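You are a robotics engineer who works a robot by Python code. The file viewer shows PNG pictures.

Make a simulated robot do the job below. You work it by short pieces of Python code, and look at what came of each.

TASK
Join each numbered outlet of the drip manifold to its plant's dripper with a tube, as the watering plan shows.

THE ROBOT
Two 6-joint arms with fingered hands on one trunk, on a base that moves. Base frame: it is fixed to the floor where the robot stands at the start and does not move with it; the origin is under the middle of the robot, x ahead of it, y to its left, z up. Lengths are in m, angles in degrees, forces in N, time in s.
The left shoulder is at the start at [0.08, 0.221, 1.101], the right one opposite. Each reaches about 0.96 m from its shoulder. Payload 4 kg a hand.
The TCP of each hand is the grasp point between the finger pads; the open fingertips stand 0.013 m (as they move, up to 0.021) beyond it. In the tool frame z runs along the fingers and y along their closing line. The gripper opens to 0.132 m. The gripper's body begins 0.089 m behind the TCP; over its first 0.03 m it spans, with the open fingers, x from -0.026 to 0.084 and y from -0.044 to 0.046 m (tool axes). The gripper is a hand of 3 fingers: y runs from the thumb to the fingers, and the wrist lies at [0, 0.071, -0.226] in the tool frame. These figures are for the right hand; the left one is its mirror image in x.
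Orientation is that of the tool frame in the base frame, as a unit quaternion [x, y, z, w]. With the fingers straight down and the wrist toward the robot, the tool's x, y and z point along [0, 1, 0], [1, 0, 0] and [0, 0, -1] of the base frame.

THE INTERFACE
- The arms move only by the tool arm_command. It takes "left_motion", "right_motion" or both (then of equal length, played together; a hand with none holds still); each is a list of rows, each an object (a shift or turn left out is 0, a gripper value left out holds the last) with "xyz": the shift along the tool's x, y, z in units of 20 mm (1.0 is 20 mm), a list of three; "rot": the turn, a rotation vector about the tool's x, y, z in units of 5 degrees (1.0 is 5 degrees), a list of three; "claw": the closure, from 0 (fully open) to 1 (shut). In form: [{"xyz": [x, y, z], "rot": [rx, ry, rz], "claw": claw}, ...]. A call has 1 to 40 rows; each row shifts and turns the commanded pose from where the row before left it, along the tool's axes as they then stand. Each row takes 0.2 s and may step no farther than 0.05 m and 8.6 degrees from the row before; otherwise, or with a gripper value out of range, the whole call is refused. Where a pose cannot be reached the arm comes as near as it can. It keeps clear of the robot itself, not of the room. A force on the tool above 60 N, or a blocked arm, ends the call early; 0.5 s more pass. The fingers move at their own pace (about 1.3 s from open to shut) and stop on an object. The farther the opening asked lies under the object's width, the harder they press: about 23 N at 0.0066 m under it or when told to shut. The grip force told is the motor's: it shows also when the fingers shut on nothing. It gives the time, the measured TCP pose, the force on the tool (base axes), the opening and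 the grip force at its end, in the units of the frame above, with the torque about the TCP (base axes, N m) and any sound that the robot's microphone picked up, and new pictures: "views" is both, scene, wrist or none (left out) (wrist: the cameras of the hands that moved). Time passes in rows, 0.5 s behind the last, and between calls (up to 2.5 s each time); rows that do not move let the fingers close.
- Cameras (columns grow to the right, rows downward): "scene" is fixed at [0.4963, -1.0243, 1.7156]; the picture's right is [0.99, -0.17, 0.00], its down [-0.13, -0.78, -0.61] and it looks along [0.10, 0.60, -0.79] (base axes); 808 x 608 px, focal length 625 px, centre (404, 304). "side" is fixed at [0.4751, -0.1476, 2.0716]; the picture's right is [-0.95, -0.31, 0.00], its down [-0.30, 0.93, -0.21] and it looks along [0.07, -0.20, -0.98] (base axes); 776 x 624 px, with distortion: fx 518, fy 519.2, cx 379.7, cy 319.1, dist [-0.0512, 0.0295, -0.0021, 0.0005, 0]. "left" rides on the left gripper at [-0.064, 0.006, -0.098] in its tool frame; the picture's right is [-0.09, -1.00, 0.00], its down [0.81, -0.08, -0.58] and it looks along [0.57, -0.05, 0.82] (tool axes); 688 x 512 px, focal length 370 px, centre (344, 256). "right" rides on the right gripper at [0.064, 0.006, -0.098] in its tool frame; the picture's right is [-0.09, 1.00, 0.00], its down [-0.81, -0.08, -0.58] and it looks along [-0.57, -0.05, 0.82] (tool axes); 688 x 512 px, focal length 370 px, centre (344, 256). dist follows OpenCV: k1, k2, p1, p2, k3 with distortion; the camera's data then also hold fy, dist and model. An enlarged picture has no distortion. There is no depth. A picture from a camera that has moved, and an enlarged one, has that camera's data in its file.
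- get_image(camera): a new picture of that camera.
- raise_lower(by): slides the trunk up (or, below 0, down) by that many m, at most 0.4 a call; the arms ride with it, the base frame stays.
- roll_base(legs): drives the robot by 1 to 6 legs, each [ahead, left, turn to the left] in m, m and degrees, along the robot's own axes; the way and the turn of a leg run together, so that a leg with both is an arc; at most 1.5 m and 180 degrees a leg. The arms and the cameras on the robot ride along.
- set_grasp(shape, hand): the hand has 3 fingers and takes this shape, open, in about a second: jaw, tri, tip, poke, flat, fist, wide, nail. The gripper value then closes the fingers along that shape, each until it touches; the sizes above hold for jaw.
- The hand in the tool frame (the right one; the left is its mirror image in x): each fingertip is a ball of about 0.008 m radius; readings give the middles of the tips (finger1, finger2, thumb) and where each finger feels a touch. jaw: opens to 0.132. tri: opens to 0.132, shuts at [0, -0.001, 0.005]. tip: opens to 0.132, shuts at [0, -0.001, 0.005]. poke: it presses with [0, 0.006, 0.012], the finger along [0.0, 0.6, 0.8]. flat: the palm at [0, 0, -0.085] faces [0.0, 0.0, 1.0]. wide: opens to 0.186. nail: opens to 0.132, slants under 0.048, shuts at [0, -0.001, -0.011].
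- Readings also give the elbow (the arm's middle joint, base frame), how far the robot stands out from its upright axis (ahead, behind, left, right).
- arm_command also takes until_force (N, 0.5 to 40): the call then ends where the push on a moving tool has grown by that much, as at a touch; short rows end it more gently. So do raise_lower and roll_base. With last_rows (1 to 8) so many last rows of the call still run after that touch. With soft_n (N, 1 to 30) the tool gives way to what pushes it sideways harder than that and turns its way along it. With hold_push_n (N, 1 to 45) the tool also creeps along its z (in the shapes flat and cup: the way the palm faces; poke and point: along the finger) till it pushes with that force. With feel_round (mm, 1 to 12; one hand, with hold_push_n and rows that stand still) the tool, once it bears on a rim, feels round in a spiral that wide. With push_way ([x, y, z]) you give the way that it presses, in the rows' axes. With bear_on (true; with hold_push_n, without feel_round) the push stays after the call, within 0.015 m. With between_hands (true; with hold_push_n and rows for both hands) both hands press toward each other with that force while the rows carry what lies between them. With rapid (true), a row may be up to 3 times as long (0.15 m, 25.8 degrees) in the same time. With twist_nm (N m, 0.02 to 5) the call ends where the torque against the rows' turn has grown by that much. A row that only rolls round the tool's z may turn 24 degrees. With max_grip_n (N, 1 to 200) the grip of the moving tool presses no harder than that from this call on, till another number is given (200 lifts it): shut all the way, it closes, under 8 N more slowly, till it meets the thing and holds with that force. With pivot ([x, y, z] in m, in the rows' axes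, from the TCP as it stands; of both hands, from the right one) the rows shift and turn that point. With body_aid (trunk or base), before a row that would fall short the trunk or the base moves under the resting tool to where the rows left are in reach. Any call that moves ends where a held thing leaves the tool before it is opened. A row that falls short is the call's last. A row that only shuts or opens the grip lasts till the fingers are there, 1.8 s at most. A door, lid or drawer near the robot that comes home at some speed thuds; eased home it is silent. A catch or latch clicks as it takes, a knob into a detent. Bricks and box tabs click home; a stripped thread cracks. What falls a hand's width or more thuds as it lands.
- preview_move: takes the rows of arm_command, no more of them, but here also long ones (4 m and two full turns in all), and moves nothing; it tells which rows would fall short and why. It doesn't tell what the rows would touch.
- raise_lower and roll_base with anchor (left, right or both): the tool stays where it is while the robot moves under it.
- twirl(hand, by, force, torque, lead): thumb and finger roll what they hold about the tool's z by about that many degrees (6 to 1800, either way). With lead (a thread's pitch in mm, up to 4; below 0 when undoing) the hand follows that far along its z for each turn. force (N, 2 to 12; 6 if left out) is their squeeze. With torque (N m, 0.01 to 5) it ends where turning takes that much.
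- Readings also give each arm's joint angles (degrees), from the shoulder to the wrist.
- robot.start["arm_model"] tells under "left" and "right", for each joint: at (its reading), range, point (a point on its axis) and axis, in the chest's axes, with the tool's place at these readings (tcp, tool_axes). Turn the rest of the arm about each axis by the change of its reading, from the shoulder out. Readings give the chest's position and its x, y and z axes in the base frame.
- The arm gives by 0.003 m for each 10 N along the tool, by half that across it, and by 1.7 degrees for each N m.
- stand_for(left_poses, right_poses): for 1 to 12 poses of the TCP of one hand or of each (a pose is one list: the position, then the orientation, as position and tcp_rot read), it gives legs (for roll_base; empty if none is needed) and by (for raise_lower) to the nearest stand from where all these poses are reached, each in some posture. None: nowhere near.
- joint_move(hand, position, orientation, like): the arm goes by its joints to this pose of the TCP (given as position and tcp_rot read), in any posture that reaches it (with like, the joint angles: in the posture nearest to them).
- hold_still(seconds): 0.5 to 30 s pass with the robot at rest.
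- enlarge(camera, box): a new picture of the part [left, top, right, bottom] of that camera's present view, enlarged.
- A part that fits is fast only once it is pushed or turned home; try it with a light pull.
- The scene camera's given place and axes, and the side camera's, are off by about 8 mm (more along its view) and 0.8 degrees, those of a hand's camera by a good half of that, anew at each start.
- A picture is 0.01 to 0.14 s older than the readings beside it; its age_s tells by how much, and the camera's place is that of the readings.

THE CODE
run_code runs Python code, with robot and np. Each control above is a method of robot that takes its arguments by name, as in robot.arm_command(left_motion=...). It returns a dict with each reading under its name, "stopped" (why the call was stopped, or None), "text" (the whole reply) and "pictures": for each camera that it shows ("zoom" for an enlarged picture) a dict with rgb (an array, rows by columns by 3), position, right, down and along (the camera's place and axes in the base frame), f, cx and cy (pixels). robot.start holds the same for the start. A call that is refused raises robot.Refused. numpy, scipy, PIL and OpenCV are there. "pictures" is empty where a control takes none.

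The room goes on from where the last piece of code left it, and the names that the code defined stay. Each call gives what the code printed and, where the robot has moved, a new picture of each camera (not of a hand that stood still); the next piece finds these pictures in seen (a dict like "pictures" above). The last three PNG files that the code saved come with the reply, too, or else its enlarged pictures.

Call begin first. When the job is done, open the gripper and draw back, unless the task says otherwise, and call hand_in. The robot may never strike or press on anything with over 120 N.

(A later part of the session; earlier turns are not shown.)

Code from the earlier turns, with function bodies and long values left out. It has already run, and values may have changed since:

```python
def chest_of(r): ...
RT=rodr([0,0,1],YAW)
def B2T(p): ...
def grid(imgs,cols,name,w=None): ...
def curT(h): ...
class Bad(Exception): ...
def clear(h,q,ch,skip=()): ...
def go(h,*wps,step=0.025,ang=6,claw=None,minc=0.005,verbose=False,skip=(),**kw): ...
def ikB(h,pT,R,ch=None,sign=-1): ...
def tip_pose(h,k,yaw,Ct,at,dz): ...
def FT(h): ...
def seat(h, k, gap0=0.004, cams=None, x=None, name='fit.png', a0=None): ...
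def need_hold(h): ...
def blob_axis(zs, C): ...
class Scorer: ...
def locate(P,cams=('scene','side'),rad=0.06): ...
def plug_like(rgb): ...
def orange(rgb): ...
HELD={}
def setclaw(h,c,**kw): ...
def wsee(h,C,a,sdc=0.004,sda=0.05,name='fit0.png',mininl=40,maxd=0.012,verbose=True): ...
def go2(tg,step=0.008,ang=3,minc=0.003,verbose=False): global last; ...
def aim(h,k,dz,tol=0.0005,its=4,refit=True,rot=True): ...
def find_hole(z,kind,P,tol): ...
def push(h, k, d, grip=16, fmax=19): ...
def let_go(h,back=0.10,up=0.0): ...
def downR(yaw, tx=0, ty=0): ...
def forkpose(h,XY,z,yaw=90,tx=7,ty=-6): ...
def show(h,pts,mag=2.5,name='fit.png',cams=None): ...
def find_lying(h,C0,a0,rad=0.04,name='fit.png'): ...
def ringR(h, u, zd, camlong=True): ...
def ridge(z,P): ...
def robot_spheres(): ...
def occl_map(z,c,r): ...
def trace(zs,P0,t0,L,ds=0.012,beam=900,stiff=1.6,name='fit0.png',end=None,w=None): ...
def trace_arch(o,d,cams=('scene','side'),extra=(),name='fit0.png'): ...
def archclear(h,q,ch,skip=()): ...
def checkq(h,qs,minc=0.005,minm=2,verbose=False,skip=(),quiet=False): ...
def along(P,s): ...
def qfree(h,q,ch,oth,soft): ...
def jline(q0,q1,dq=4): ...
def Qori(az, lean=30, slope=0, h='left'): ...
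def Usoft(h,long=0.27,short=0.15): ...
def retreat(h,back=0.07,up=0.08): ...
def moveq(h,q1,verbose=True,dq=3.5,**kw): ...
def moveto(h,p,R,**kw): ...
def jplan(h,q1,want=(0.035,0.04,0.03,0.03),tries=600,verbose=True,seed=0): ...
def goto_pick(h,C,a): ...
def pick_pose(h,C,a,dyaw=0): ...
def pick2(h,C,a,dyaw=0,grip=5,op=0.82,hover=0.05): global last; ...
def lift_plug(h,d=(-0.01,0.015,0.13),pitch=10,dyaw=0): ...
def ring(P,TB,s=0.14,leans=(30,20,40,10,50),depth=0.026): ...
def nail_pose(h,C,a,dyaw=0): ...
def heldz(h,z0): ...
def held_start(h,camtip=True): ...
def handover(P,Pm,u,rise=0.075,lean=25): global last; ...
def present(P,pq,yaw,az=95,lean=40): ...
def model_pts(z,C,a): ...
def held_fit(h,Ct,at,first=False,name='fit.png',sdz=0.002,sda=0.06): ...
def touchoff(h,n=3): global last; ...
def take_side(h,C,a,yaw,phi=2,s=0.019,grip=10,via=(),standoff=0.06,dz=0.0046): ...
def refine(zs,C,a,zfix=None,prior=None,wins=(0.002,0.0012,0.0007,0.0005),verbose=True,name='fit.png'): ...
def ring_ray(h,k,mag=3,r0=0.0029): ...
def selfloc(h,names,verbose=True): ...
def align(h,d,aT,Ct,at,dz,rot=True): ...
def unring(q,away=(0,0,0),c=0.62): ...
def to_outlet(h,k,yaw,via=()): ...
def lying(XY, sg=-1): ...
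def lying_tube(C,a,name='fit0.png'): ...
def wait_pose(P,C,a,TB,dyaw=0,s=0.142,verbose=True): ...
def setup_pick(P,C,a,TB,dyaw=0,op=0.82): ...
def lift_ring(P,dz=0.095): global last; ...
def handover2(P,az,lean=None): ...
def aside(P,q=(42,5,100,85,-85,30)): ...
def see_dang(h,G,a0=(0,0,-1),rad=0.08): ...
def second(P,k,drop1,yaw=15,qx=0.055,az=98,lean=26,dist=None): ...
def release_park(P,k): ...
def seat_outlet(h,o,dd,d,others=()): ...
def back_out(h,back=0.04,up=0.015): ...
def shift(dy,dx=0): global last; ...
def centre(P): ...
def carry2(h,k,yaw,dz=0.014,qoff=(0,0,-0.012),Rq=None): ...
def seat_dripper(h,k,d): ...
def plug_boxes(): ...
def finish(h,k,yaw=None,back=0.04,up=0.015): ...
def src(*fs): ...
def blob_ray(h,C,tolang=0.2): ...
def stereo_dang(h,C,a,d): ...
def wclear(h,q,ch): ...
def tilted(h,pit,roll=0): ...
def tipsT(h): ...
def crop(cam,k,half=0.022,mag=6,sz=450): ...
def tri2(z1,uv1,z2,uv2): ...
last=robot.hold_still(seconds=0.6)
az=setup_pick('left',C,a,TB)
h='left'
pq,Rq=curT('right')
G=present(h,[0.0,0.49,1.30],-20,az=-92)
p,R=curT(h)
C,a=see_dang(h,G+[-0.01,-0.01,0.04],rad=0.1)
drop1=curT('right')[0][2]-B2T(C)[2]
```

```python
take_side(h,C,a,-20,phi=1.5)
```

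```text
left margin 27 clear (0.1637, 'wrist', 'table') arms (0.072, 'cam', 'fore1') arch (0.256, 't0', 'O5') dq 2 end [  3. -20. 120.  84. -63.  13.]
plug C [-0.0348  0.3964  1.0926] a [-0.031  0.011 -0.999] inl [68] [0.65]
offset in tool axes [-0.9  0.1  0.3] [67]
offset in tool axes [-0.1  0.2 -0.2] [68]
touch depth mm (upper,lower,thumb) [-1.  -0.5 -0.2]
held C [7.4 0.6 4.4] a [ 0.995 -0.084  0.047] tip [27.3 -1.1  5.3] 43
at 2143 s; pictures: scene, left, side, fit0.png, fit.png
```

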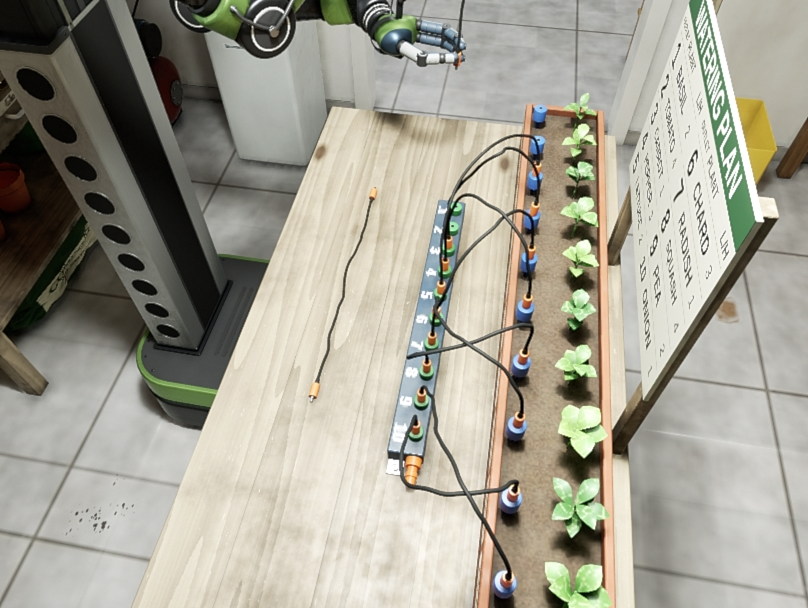

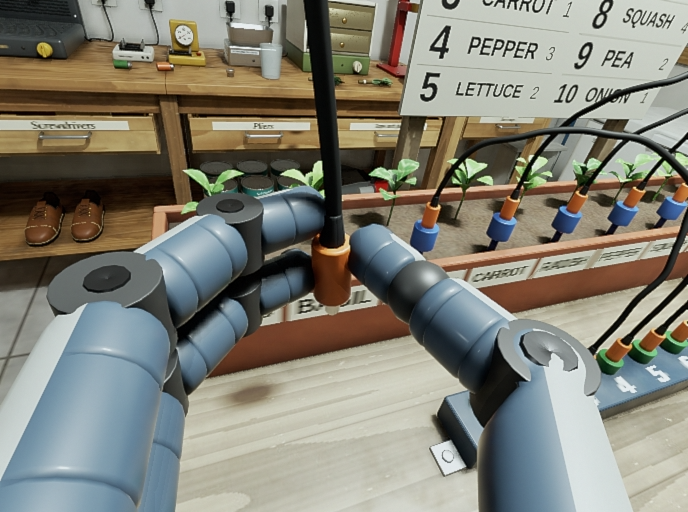

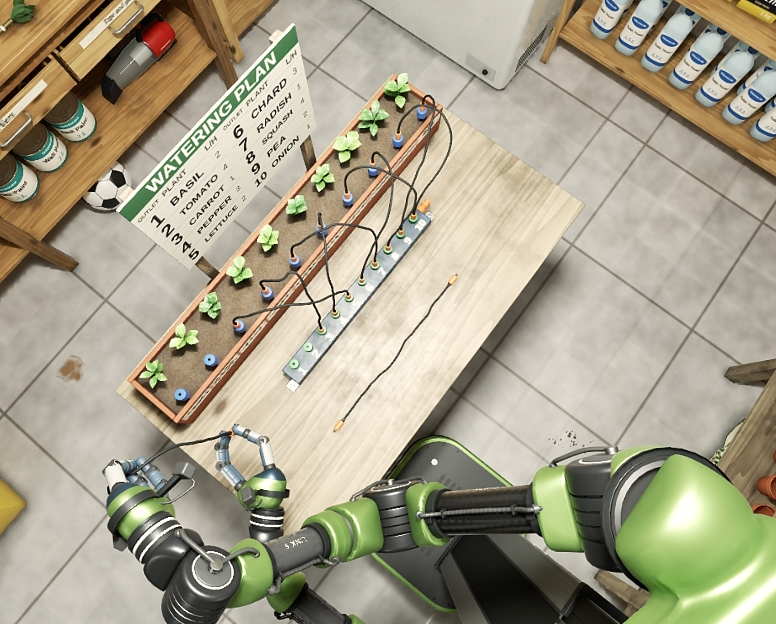

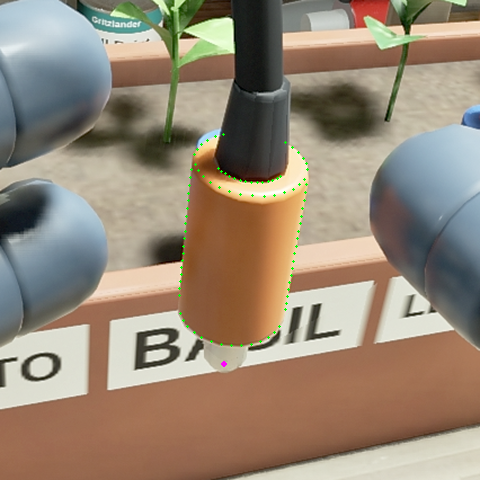

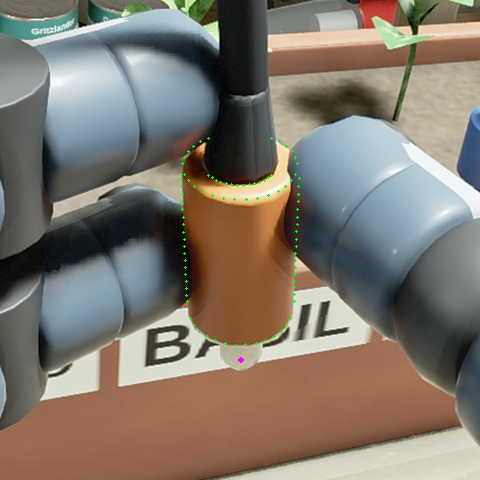

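```python
carry2(h,'D2',-20,qoff=(-0.012,0,-0.010));d=aim(h,'D2',0.008,tol=0.0006)
```

```text
arch (0.07, 't1', 'O5')
touch depth mm (upper,lower,thumb) [-1.4 -0.2  0.3]
held C [7.5 0.6 4.4] a [ 0.996 -0.077  0.04 ] tip [27.4 -0.9  5.2] 47
selfloc ['D2'] [-0.2 -0.1 -0.2] [-0.  0. -0.]
tip-hole [-0.2  0.2 13.9] tilt [-0.2  0.2]
selfloc ['D2'] [0.8 0.8 0.4] [ 0. -0.  0.]
tip-hole [0.4 0.  8.6] tilt [-0.2  0.2]
at 2152 s; pictures: scene, right, left, side, fit.png
```

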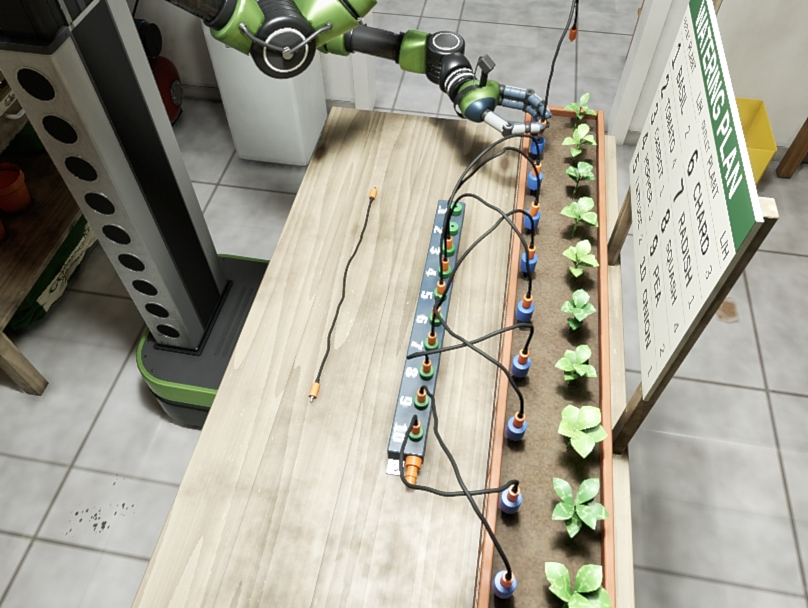

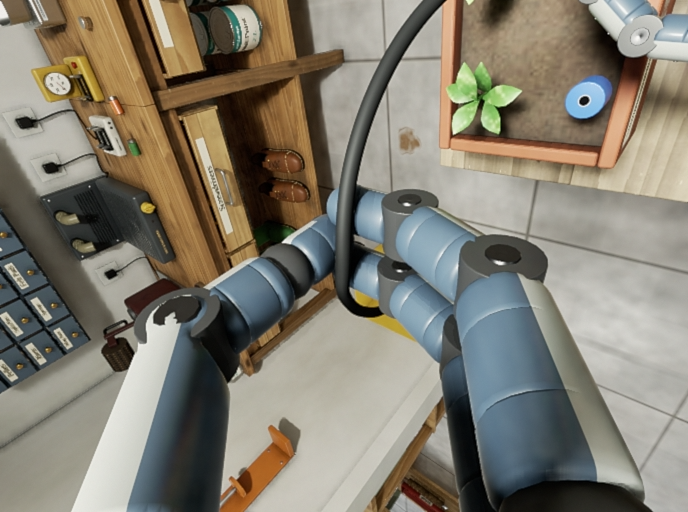

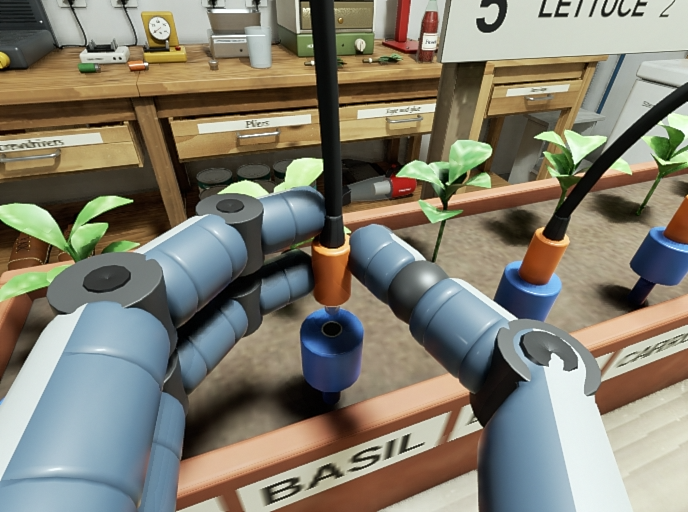

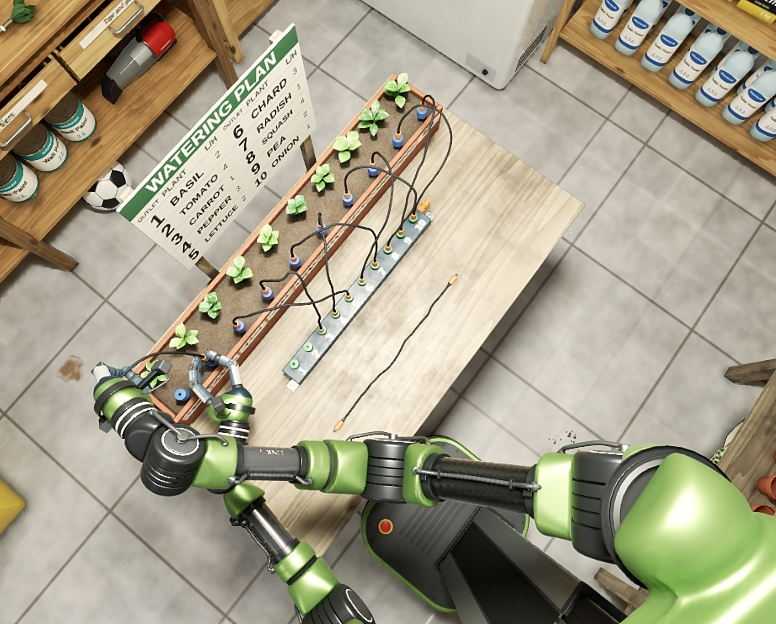

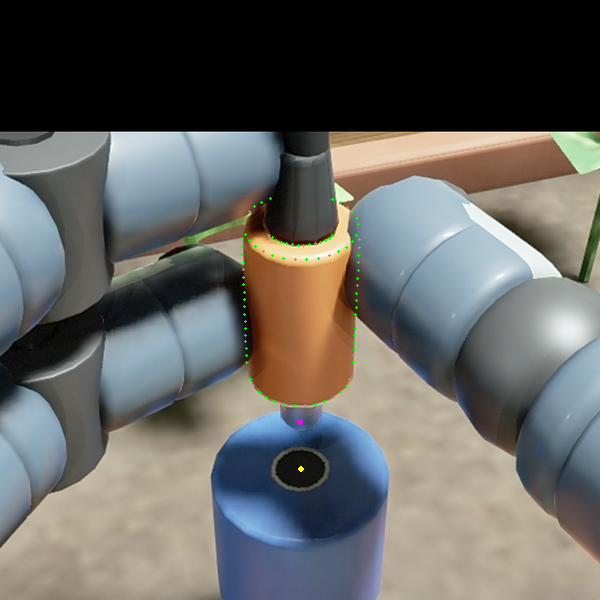

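```python
seat_dripper(h,'D2',d)
```

```text
depth,Fz,Fxy [(-1.4, -0.2, 0.6), (1.3, 0.0, 0.7), (2.3, 1.1, 0.6), (4.6, 0.6, 0.9), (5.0, 2.0, 1.8), (6.0, -0.6, 1.5)] snap
pressed 1.8 left [1.3 2.8 2.2] None
touch after opening None
heard None None
D2 shoulder gap mm -0.1 tilt [4.4 0. ] [53, 46]
left margin 50 clear (0.0375, 'f0', 'D2') arms (0.117, 'cam', 'fore2') arch (0.099, 't0', 'O5') dq 3 end [ -4.  -1.  97.  78. -58.  11.]
at 2171 s; pictures: scene, right, left, side, fit.png
```

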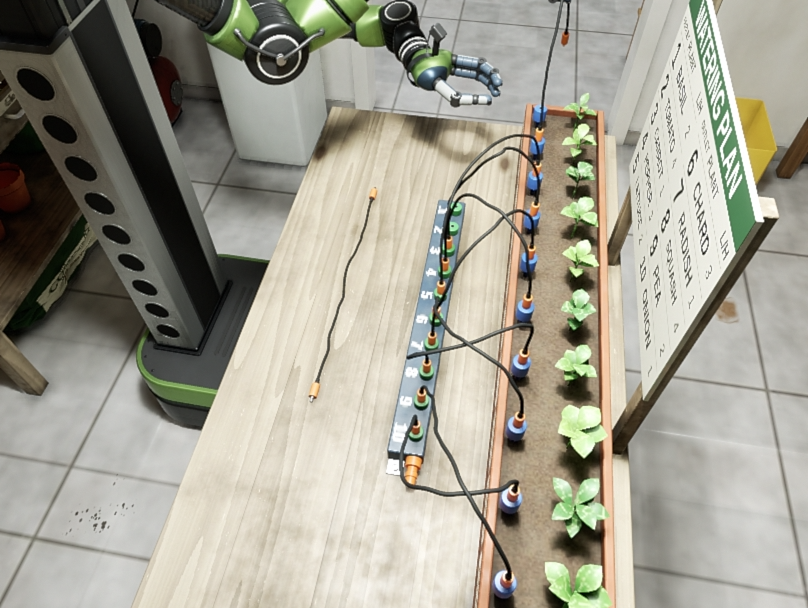

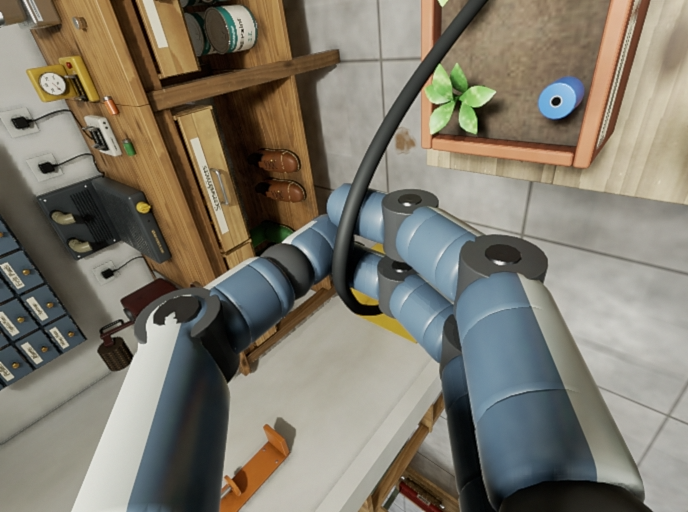

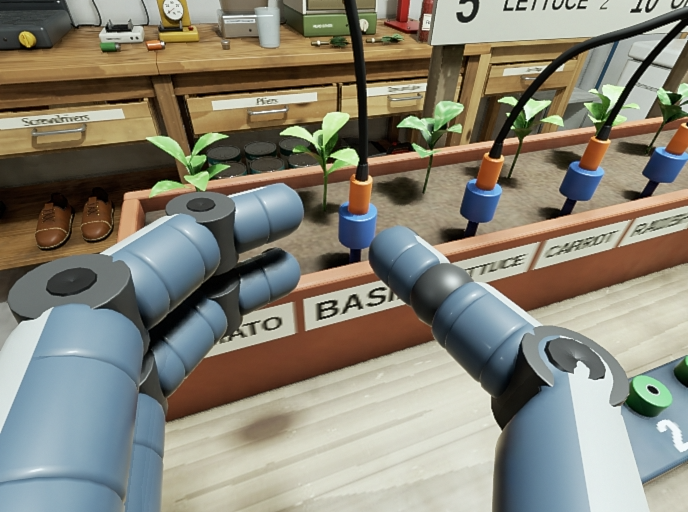

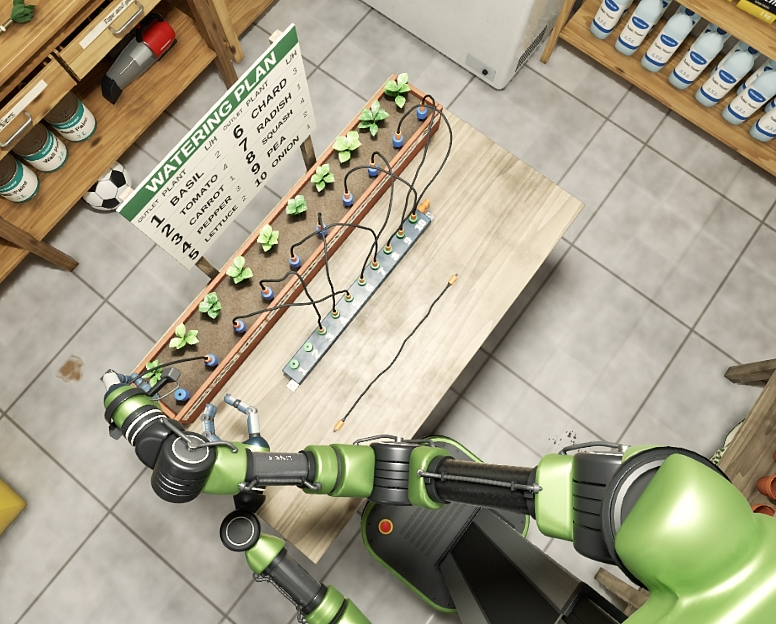

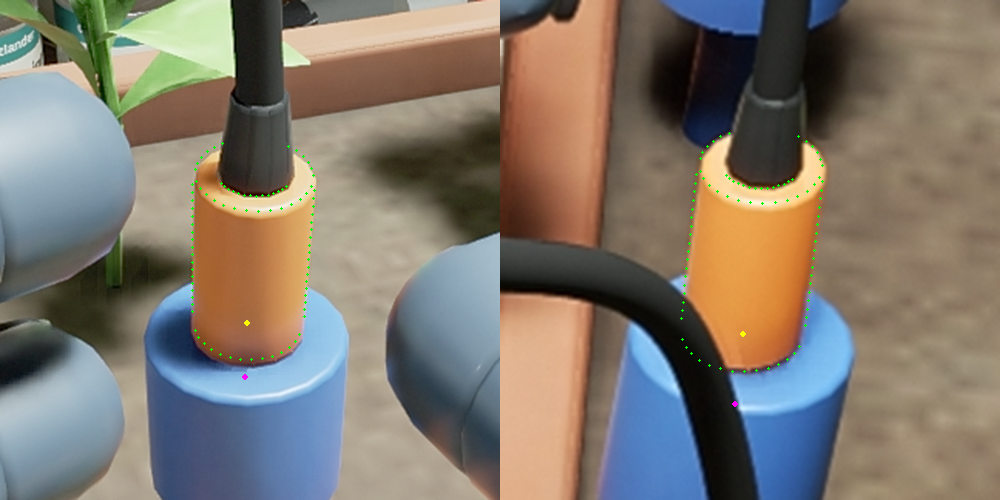

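```python
for k in ('D2','D3'): seat(h,k,cams=[h],name=None)
ims=[crop(h,k,mag=4) for k in ('D2','D3')]+[crop('scene','D2'),crop('side','D2')]
try: C,a=second(h,'D2',drop1,az=95,yaw=-12)
except Bad as e: print('Bad',e)
print(curT('right')[0],curT(h)[0]);grid(ims,4,'fit.png',w=400)
```

```text
D2 shoulder gap mm -1.8 tilt [1.1 3. ] [56]
D3 shoulder gap mm -0.4 tilt [-0.2  1.1] [58]
left vias 0 rows 16 end [ 18. -19. 126.  66. -75.  18.] [[0.02, 0.39, 1.05], [-0.0, 0.43, 1.06], [-0.03, 0.47, 1.07], [-0.06, 0.5, 1.08], [-0.09, 0.53, 1.09]]
right margin 22 clear (0.1501, 'f0', 'plants') arms (0.121, 'fore2', 'cam') arch (0.202, 'f0', 'O5') dq 2 end [ -36.   36.   96.  -38.  -76. -150.]
ray depth 0.253 by size 0.299 score 0.54
dangling [0.0604 0.5114 1.0626] [ 0.009  0.269 -0.963] [71, 53] 1
[0.0562 0.4079 1.1995] [-0.0851  0.5263  1.0935]
at 2180 s; pictures: scene, right, left, side, fit0.png, fit.png
```

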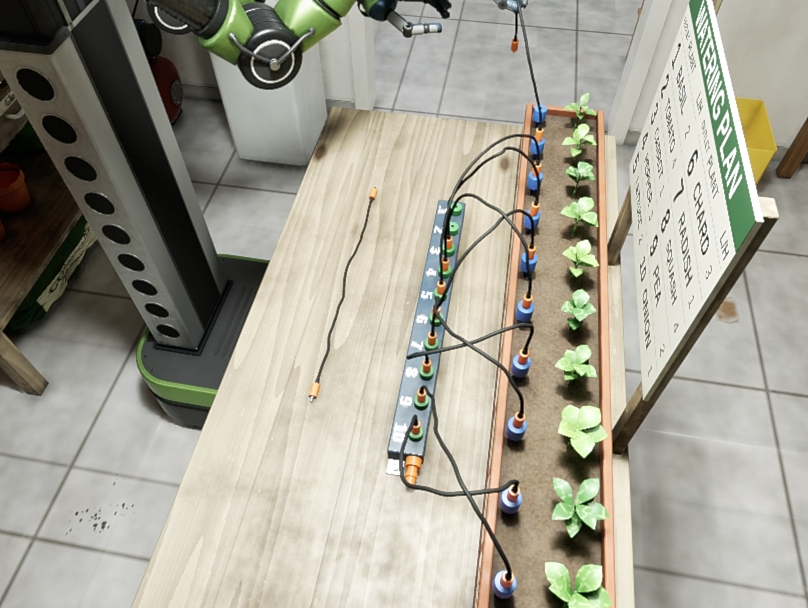

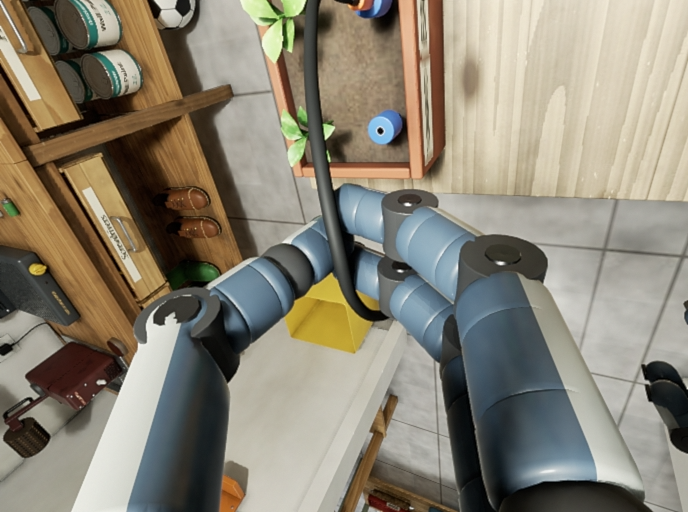

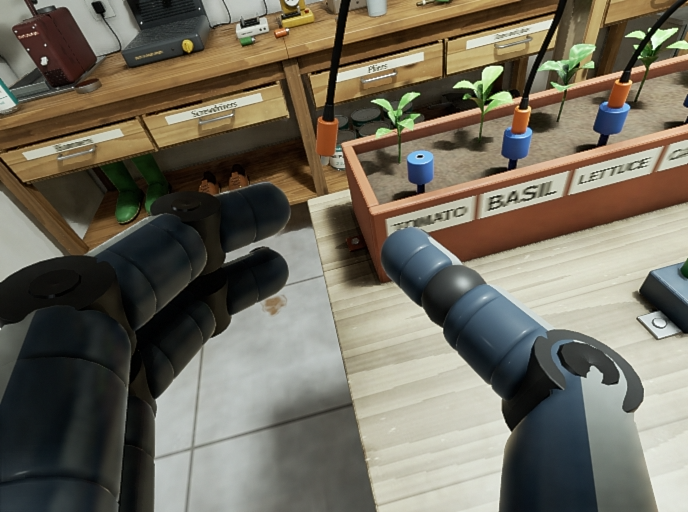

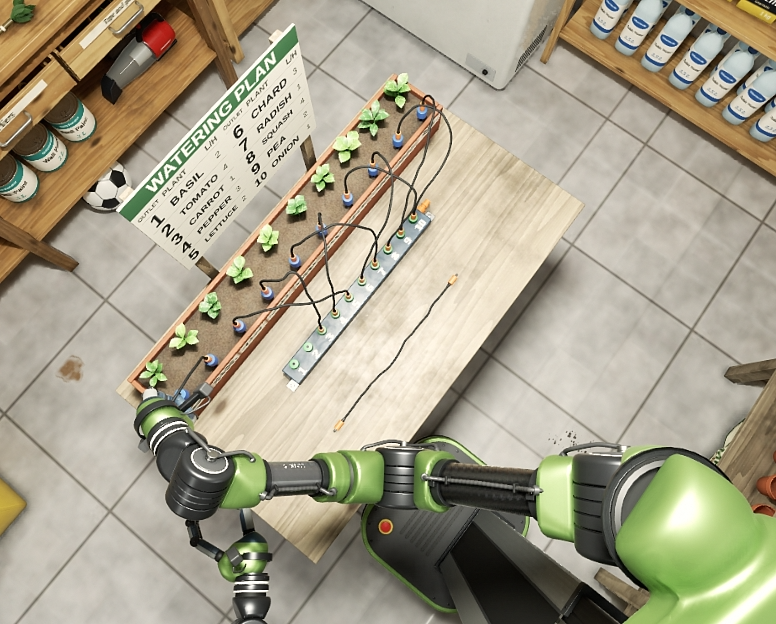

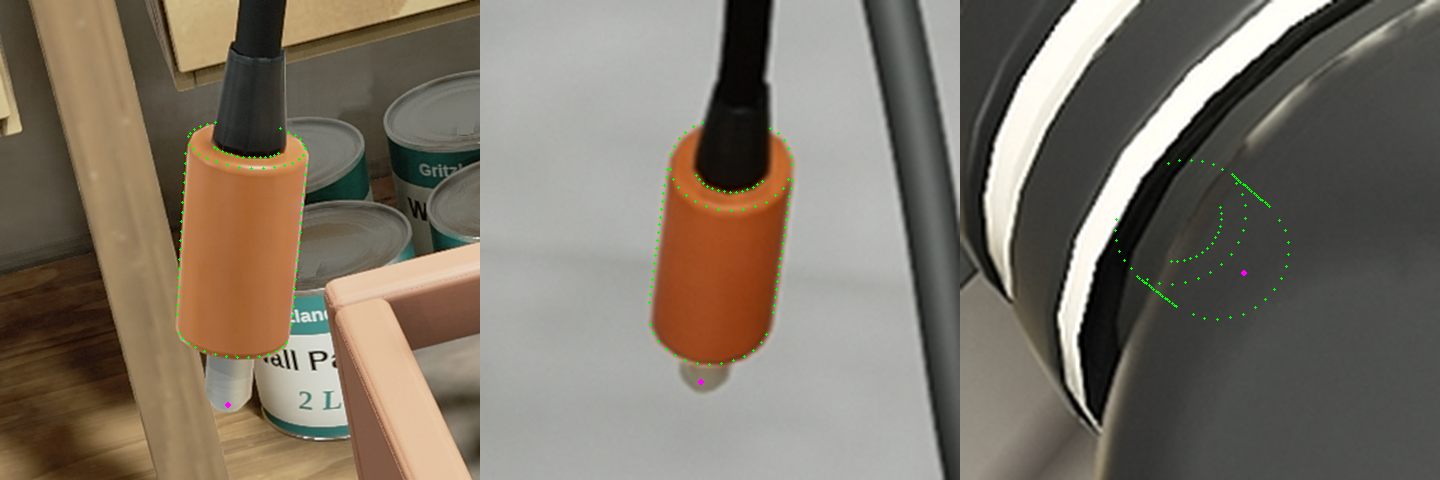

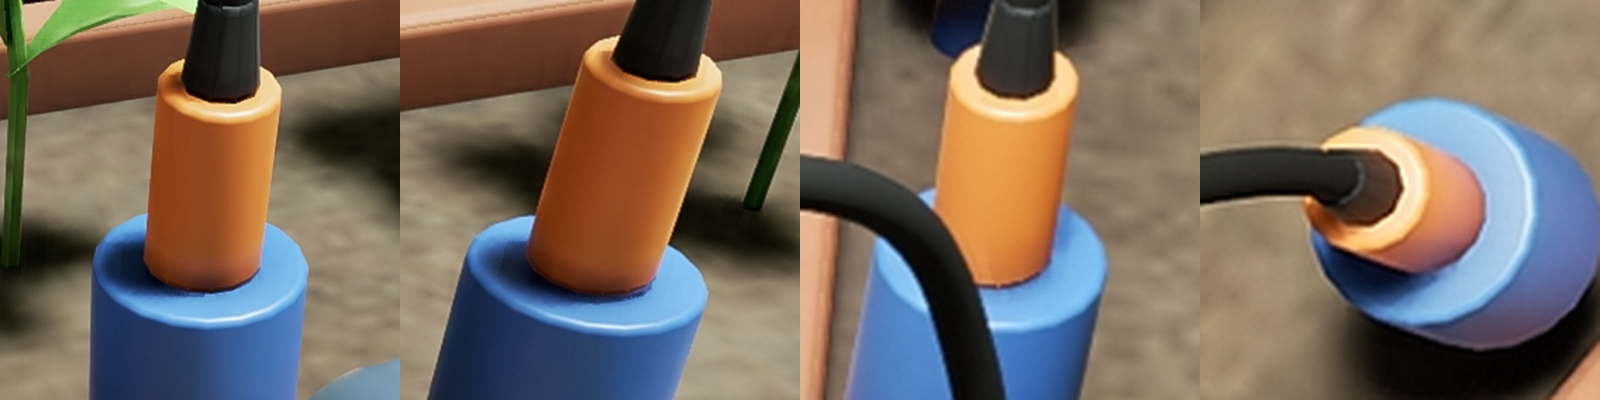

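```python
take_side(h,C,a,-12,phi=6,standoff=0.05)
```

```text
left margin 24 clear (0.1278, 't0', 'rim') arms (0.119, 'cam', 'f2') arch (0.275, 't0', 'O5') dq 4 end [ 12.  -6. 111.  65. -69.  17.]
plug C [0.0597 0.5107 1.0618] a [-0.025  0.291 -0.956] inl [74] [0.61]
offset in tool axes [-0.8  0.4 -0.4] [74]
offset in tool axes [0.  0.1 0.6] [74]
touch depth mm (upper,lower,thumb) [-1.6 -0.  -0.5]
held C [6.1 2.9 4. ] a [ 0.996 -0.004  0.084] tip [26.   2.8  5.7] 49
at 2186 s; pictures: scene, left, side, fit0.png, fit.png
```

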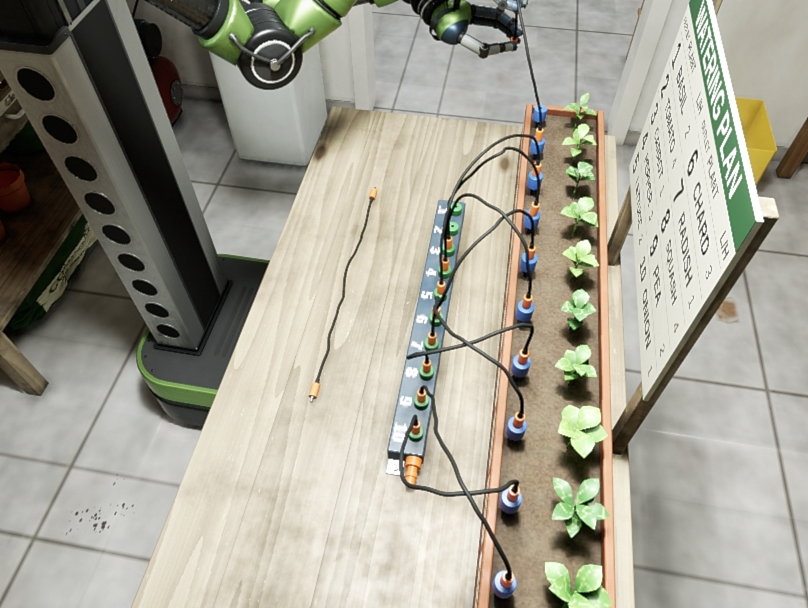

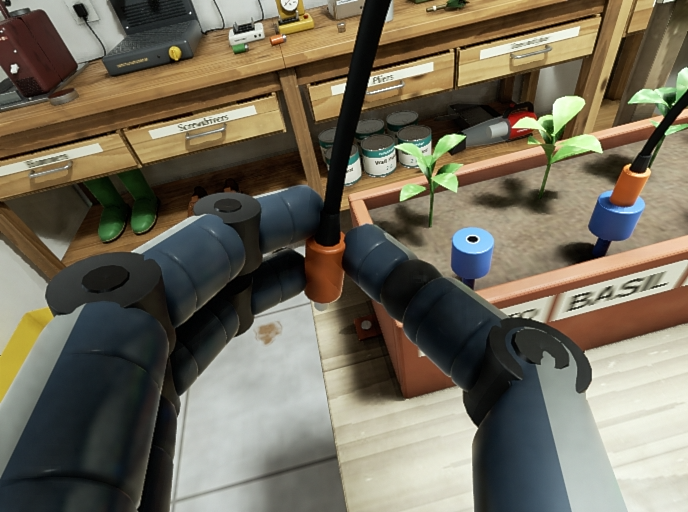

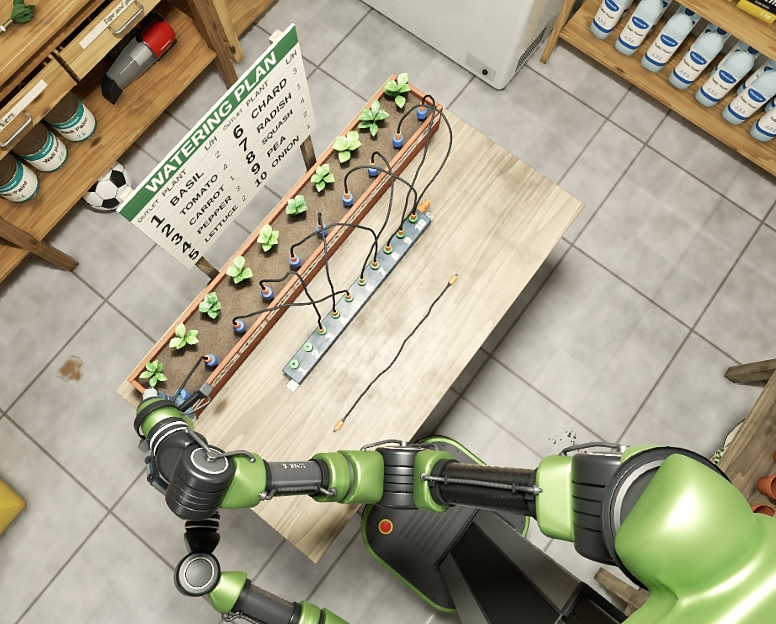

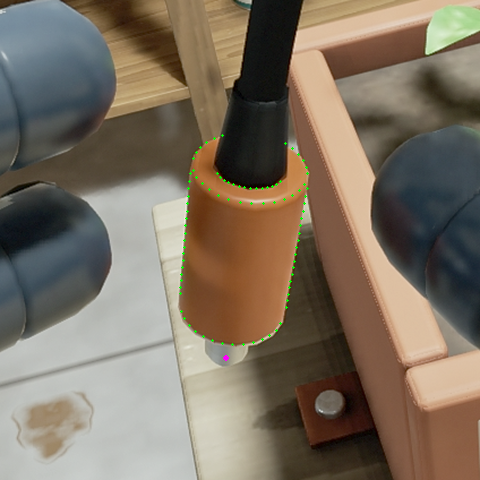

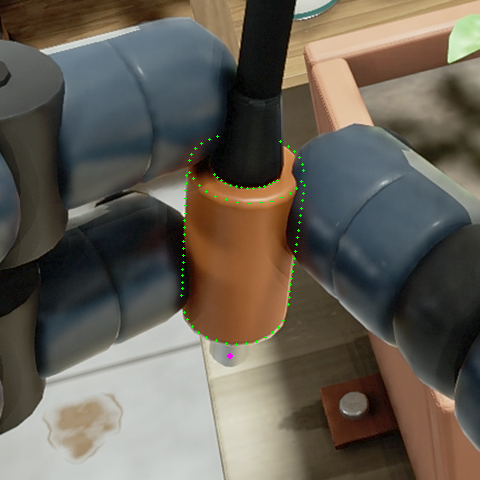

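```python
release_park(h,'D2');HELD[h]=held_fit(h,*HELD[h]);touchoff(h,2);print(curT(h)[0])
ch=chest_of(last);c2=(ch[0]+RT@[0,-0.14,0],ch[1])
for yaw in (-8,-15):
    pt,Rt=tip_pose(h,'O1',yaw,*HELD[h],-0.009);q=ikB(h,pt,Rt,c2)
    print(yaw,np.round(q),wclear(h,q,c2)[:2],clear(h,q,c2),archclear(h,q,c2))
pt,Rt=tip_pose(h,'O1',-12,*HELD[h],0.014)
go(h,(np.array([0.0,0.48,1.06]),Rt),(np.array([-0.025,0.46,1.05]),Rt),step=0.01,ang=3,verbose=True);need_hold(h)
shift(-0.14);need_hold(h);print(curT(h)[0])
```

```text
right margin 9 clear (0.1738, 't2', 'board') arms (0.083, 'f1', 'cam') arch (0.21, 'f0', 'O5') dq 1 end [ -33.   40.  111.  -34.  -90. -163.]
heard None
right vias 1 rows 28 end [  30.   -2.  126.  -40.  -65. -130.] [[0.03, 0.33, 1.29], [0.03, 0.16, 1.23], [-0.01, 0.01, 1.18], [-0.08, -0.12, 1.12], [-0.16, -0.21, 1.08]]
held C [6.2 3.  4. ] a [ 0.996 -0.009  0.083] tip [26.1  2.8  5.7] 50
touch depth mm (upper,lower,thumb) [-0.9  0.   0.3]
[0.0539 0.5085 1.0695]
-8 [-15.  -5.  79. 107. -35. -20.] ('wrist', 0.0082) (-0.0022, 'f0', 'outl') (0.066, 't1', 'O3')
-15 [-10.  -4.  78. 100. -46. -16.] ('wrist', 0.0076) (-0.0023, 'f0', 'outl') (0.071, 't1', 'O3')
left margin 39 clear (0.0993, 'f0', 'rim') arms (0.301, 'elbow', 'elbow') arch (0.244, 't0', 'O5') dq 3 end [  5. -12. 108.  82. -57.  12.]
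None None chest [-0.613  0.189  1.448] [0.1276, -0.0458, -20.1]
[-0.0259  0.3202  1.0485]
at 2207 s; pictures: scene, right, left, side, fit.png
```

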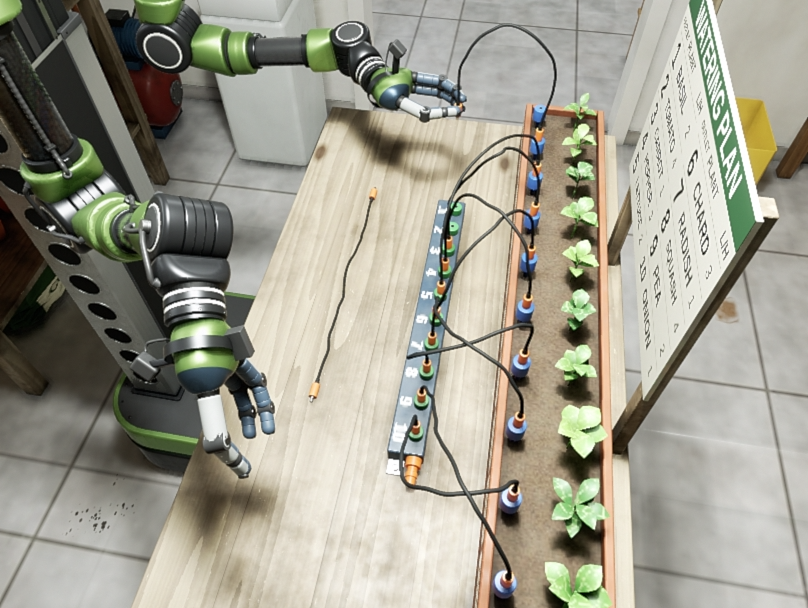

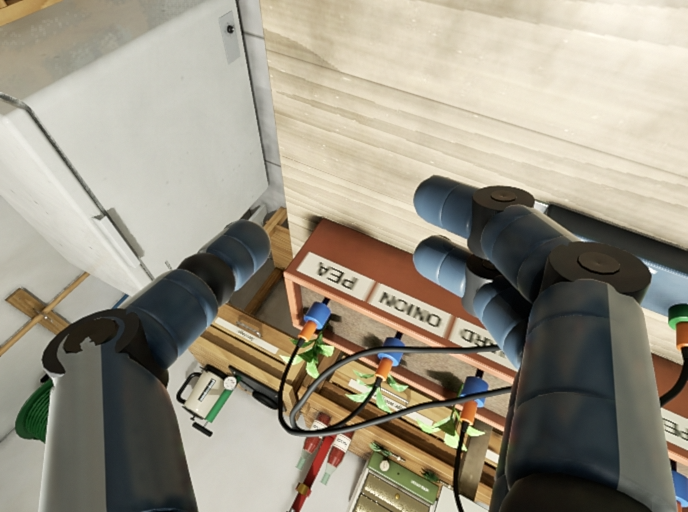

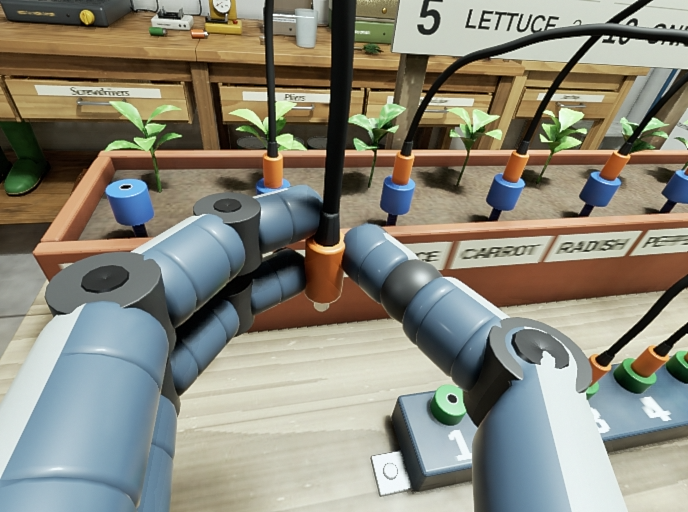

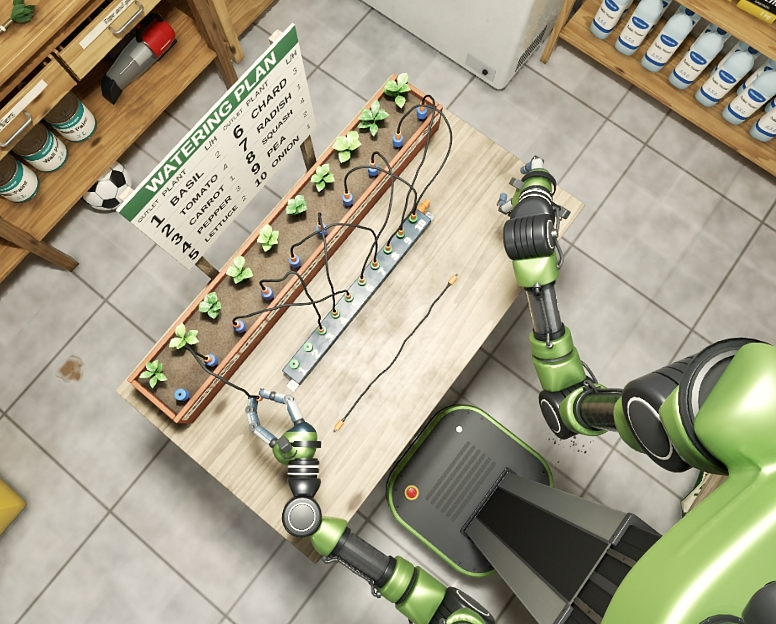

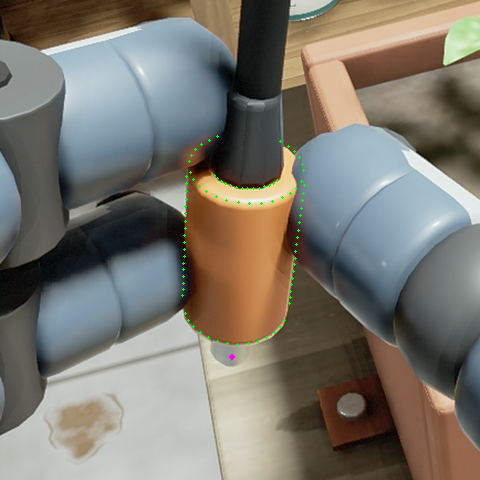

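```python
d=to_outlet(h,'O1',-12,via=[(-0.028,0.27,1.015)]);print(FT(h))
```

```text
left margin 41 clear (0.0208, 'f0', 'outl') arms (0.302, 'elbow', 'elbow') arch (0.067, 't1', 'O3') dq 2 end [-12.  -6.  84.  98. -41. -11.]
held C [6.4 3.1 4.2] a [ 0.997 -0.004  0.082] tip [26.3  3.   5.9] 46
selfloc ['O1'] [0.  0.1 0. ] [ 0. -0.  0.]
tip-hole [-0.   0.9 15. ] tilt [-0.4  0.4]
selfloc ['O1'] [ 0.4 -0.9  0.5] [-0. -0. -0.]
tip-hole [-0.4 -0.4  8.3] tilt [0.1 0.1]
[0.0271 0.222  0.3   ]
at 2212 s; pictures: scene, left, side, fit.png
```

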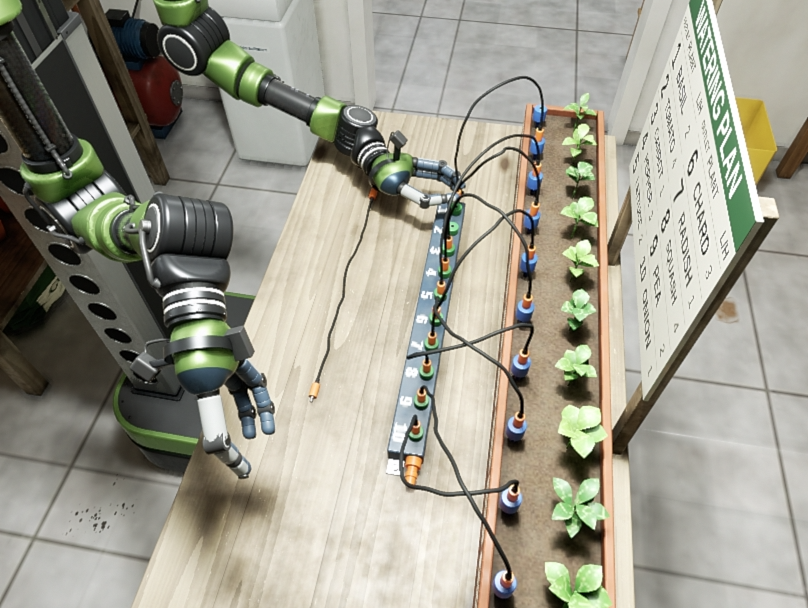

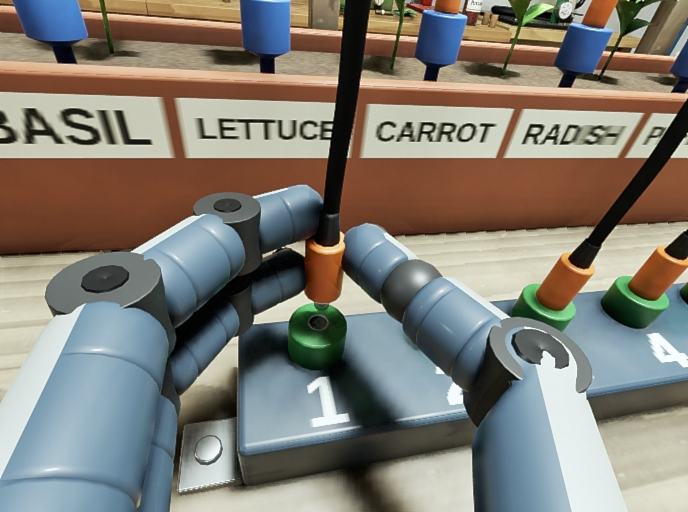

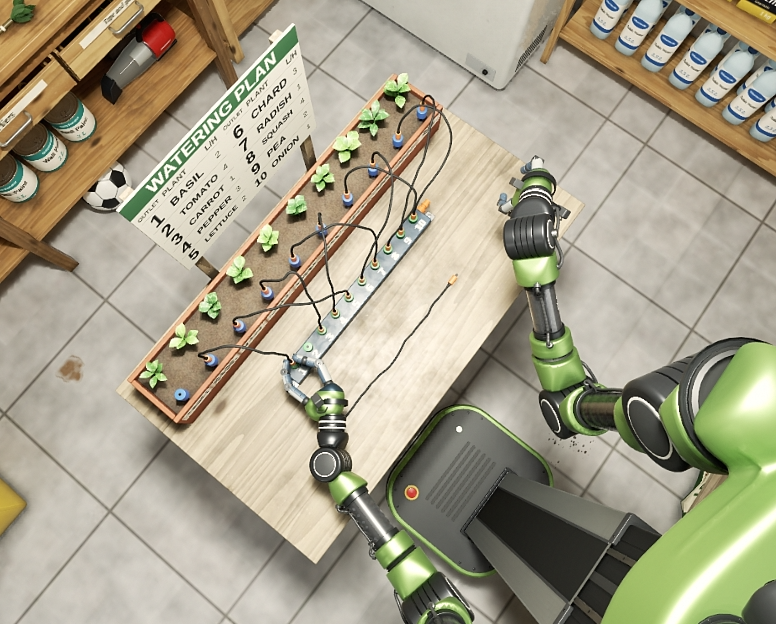

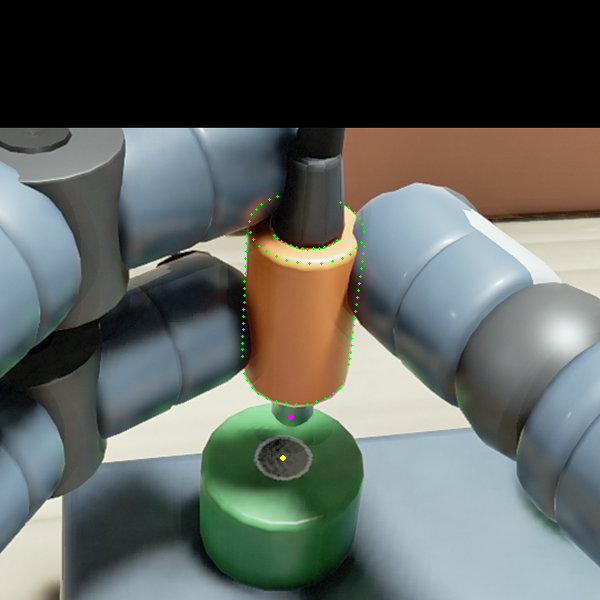

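```python
seat_outlet(h,'O1','D2',d)
```

```text
depth,Fz,Fxy [(-0.5, -0.1, 0.6), (1.0, 2.3, 0.3), (1.3, 3.0, 0.7), (1.8, 3.7, 1.0), (2.8, 5.2, 0.9), (3.8, 7.0, 0.6), (4.8, 10.6, 1.3), (5.2, 10.7, 1.3), (7.6, 9.2, 1.3)] snap
pressed 10.6 left [ 0.7 -0.6  0.4] None
touch after opening None
heard None None
O1 shoulder gap mm -0.4 tilt [-0.2 -0.8] [58, 42]
left margin 34 clear (0.0309, 'f0', 'manif') arms (0.301, 'ring', 'elbow') arch (0.096, 't0', 'O3') dq 3 end [-12. -25. 113.  84. -41.   8.]
trace score 2.94
[[-0.005  0.229  0.938]
 [-0.01   0.226  0.985]
 [-0.009  0.221  1.033]
 [-0.     0.231  1.079]
 [ 0.026  0.248  1.113]
 [ 0.063  0.273  1.129]
 [ 0.093  0.308  1.116]
 [ 0.115  0.327  1.08 ]
 [ 0.124  0.333  1.033]]
at 2229 s; pictures: scene, left, side, fit.png, fit0.png
```

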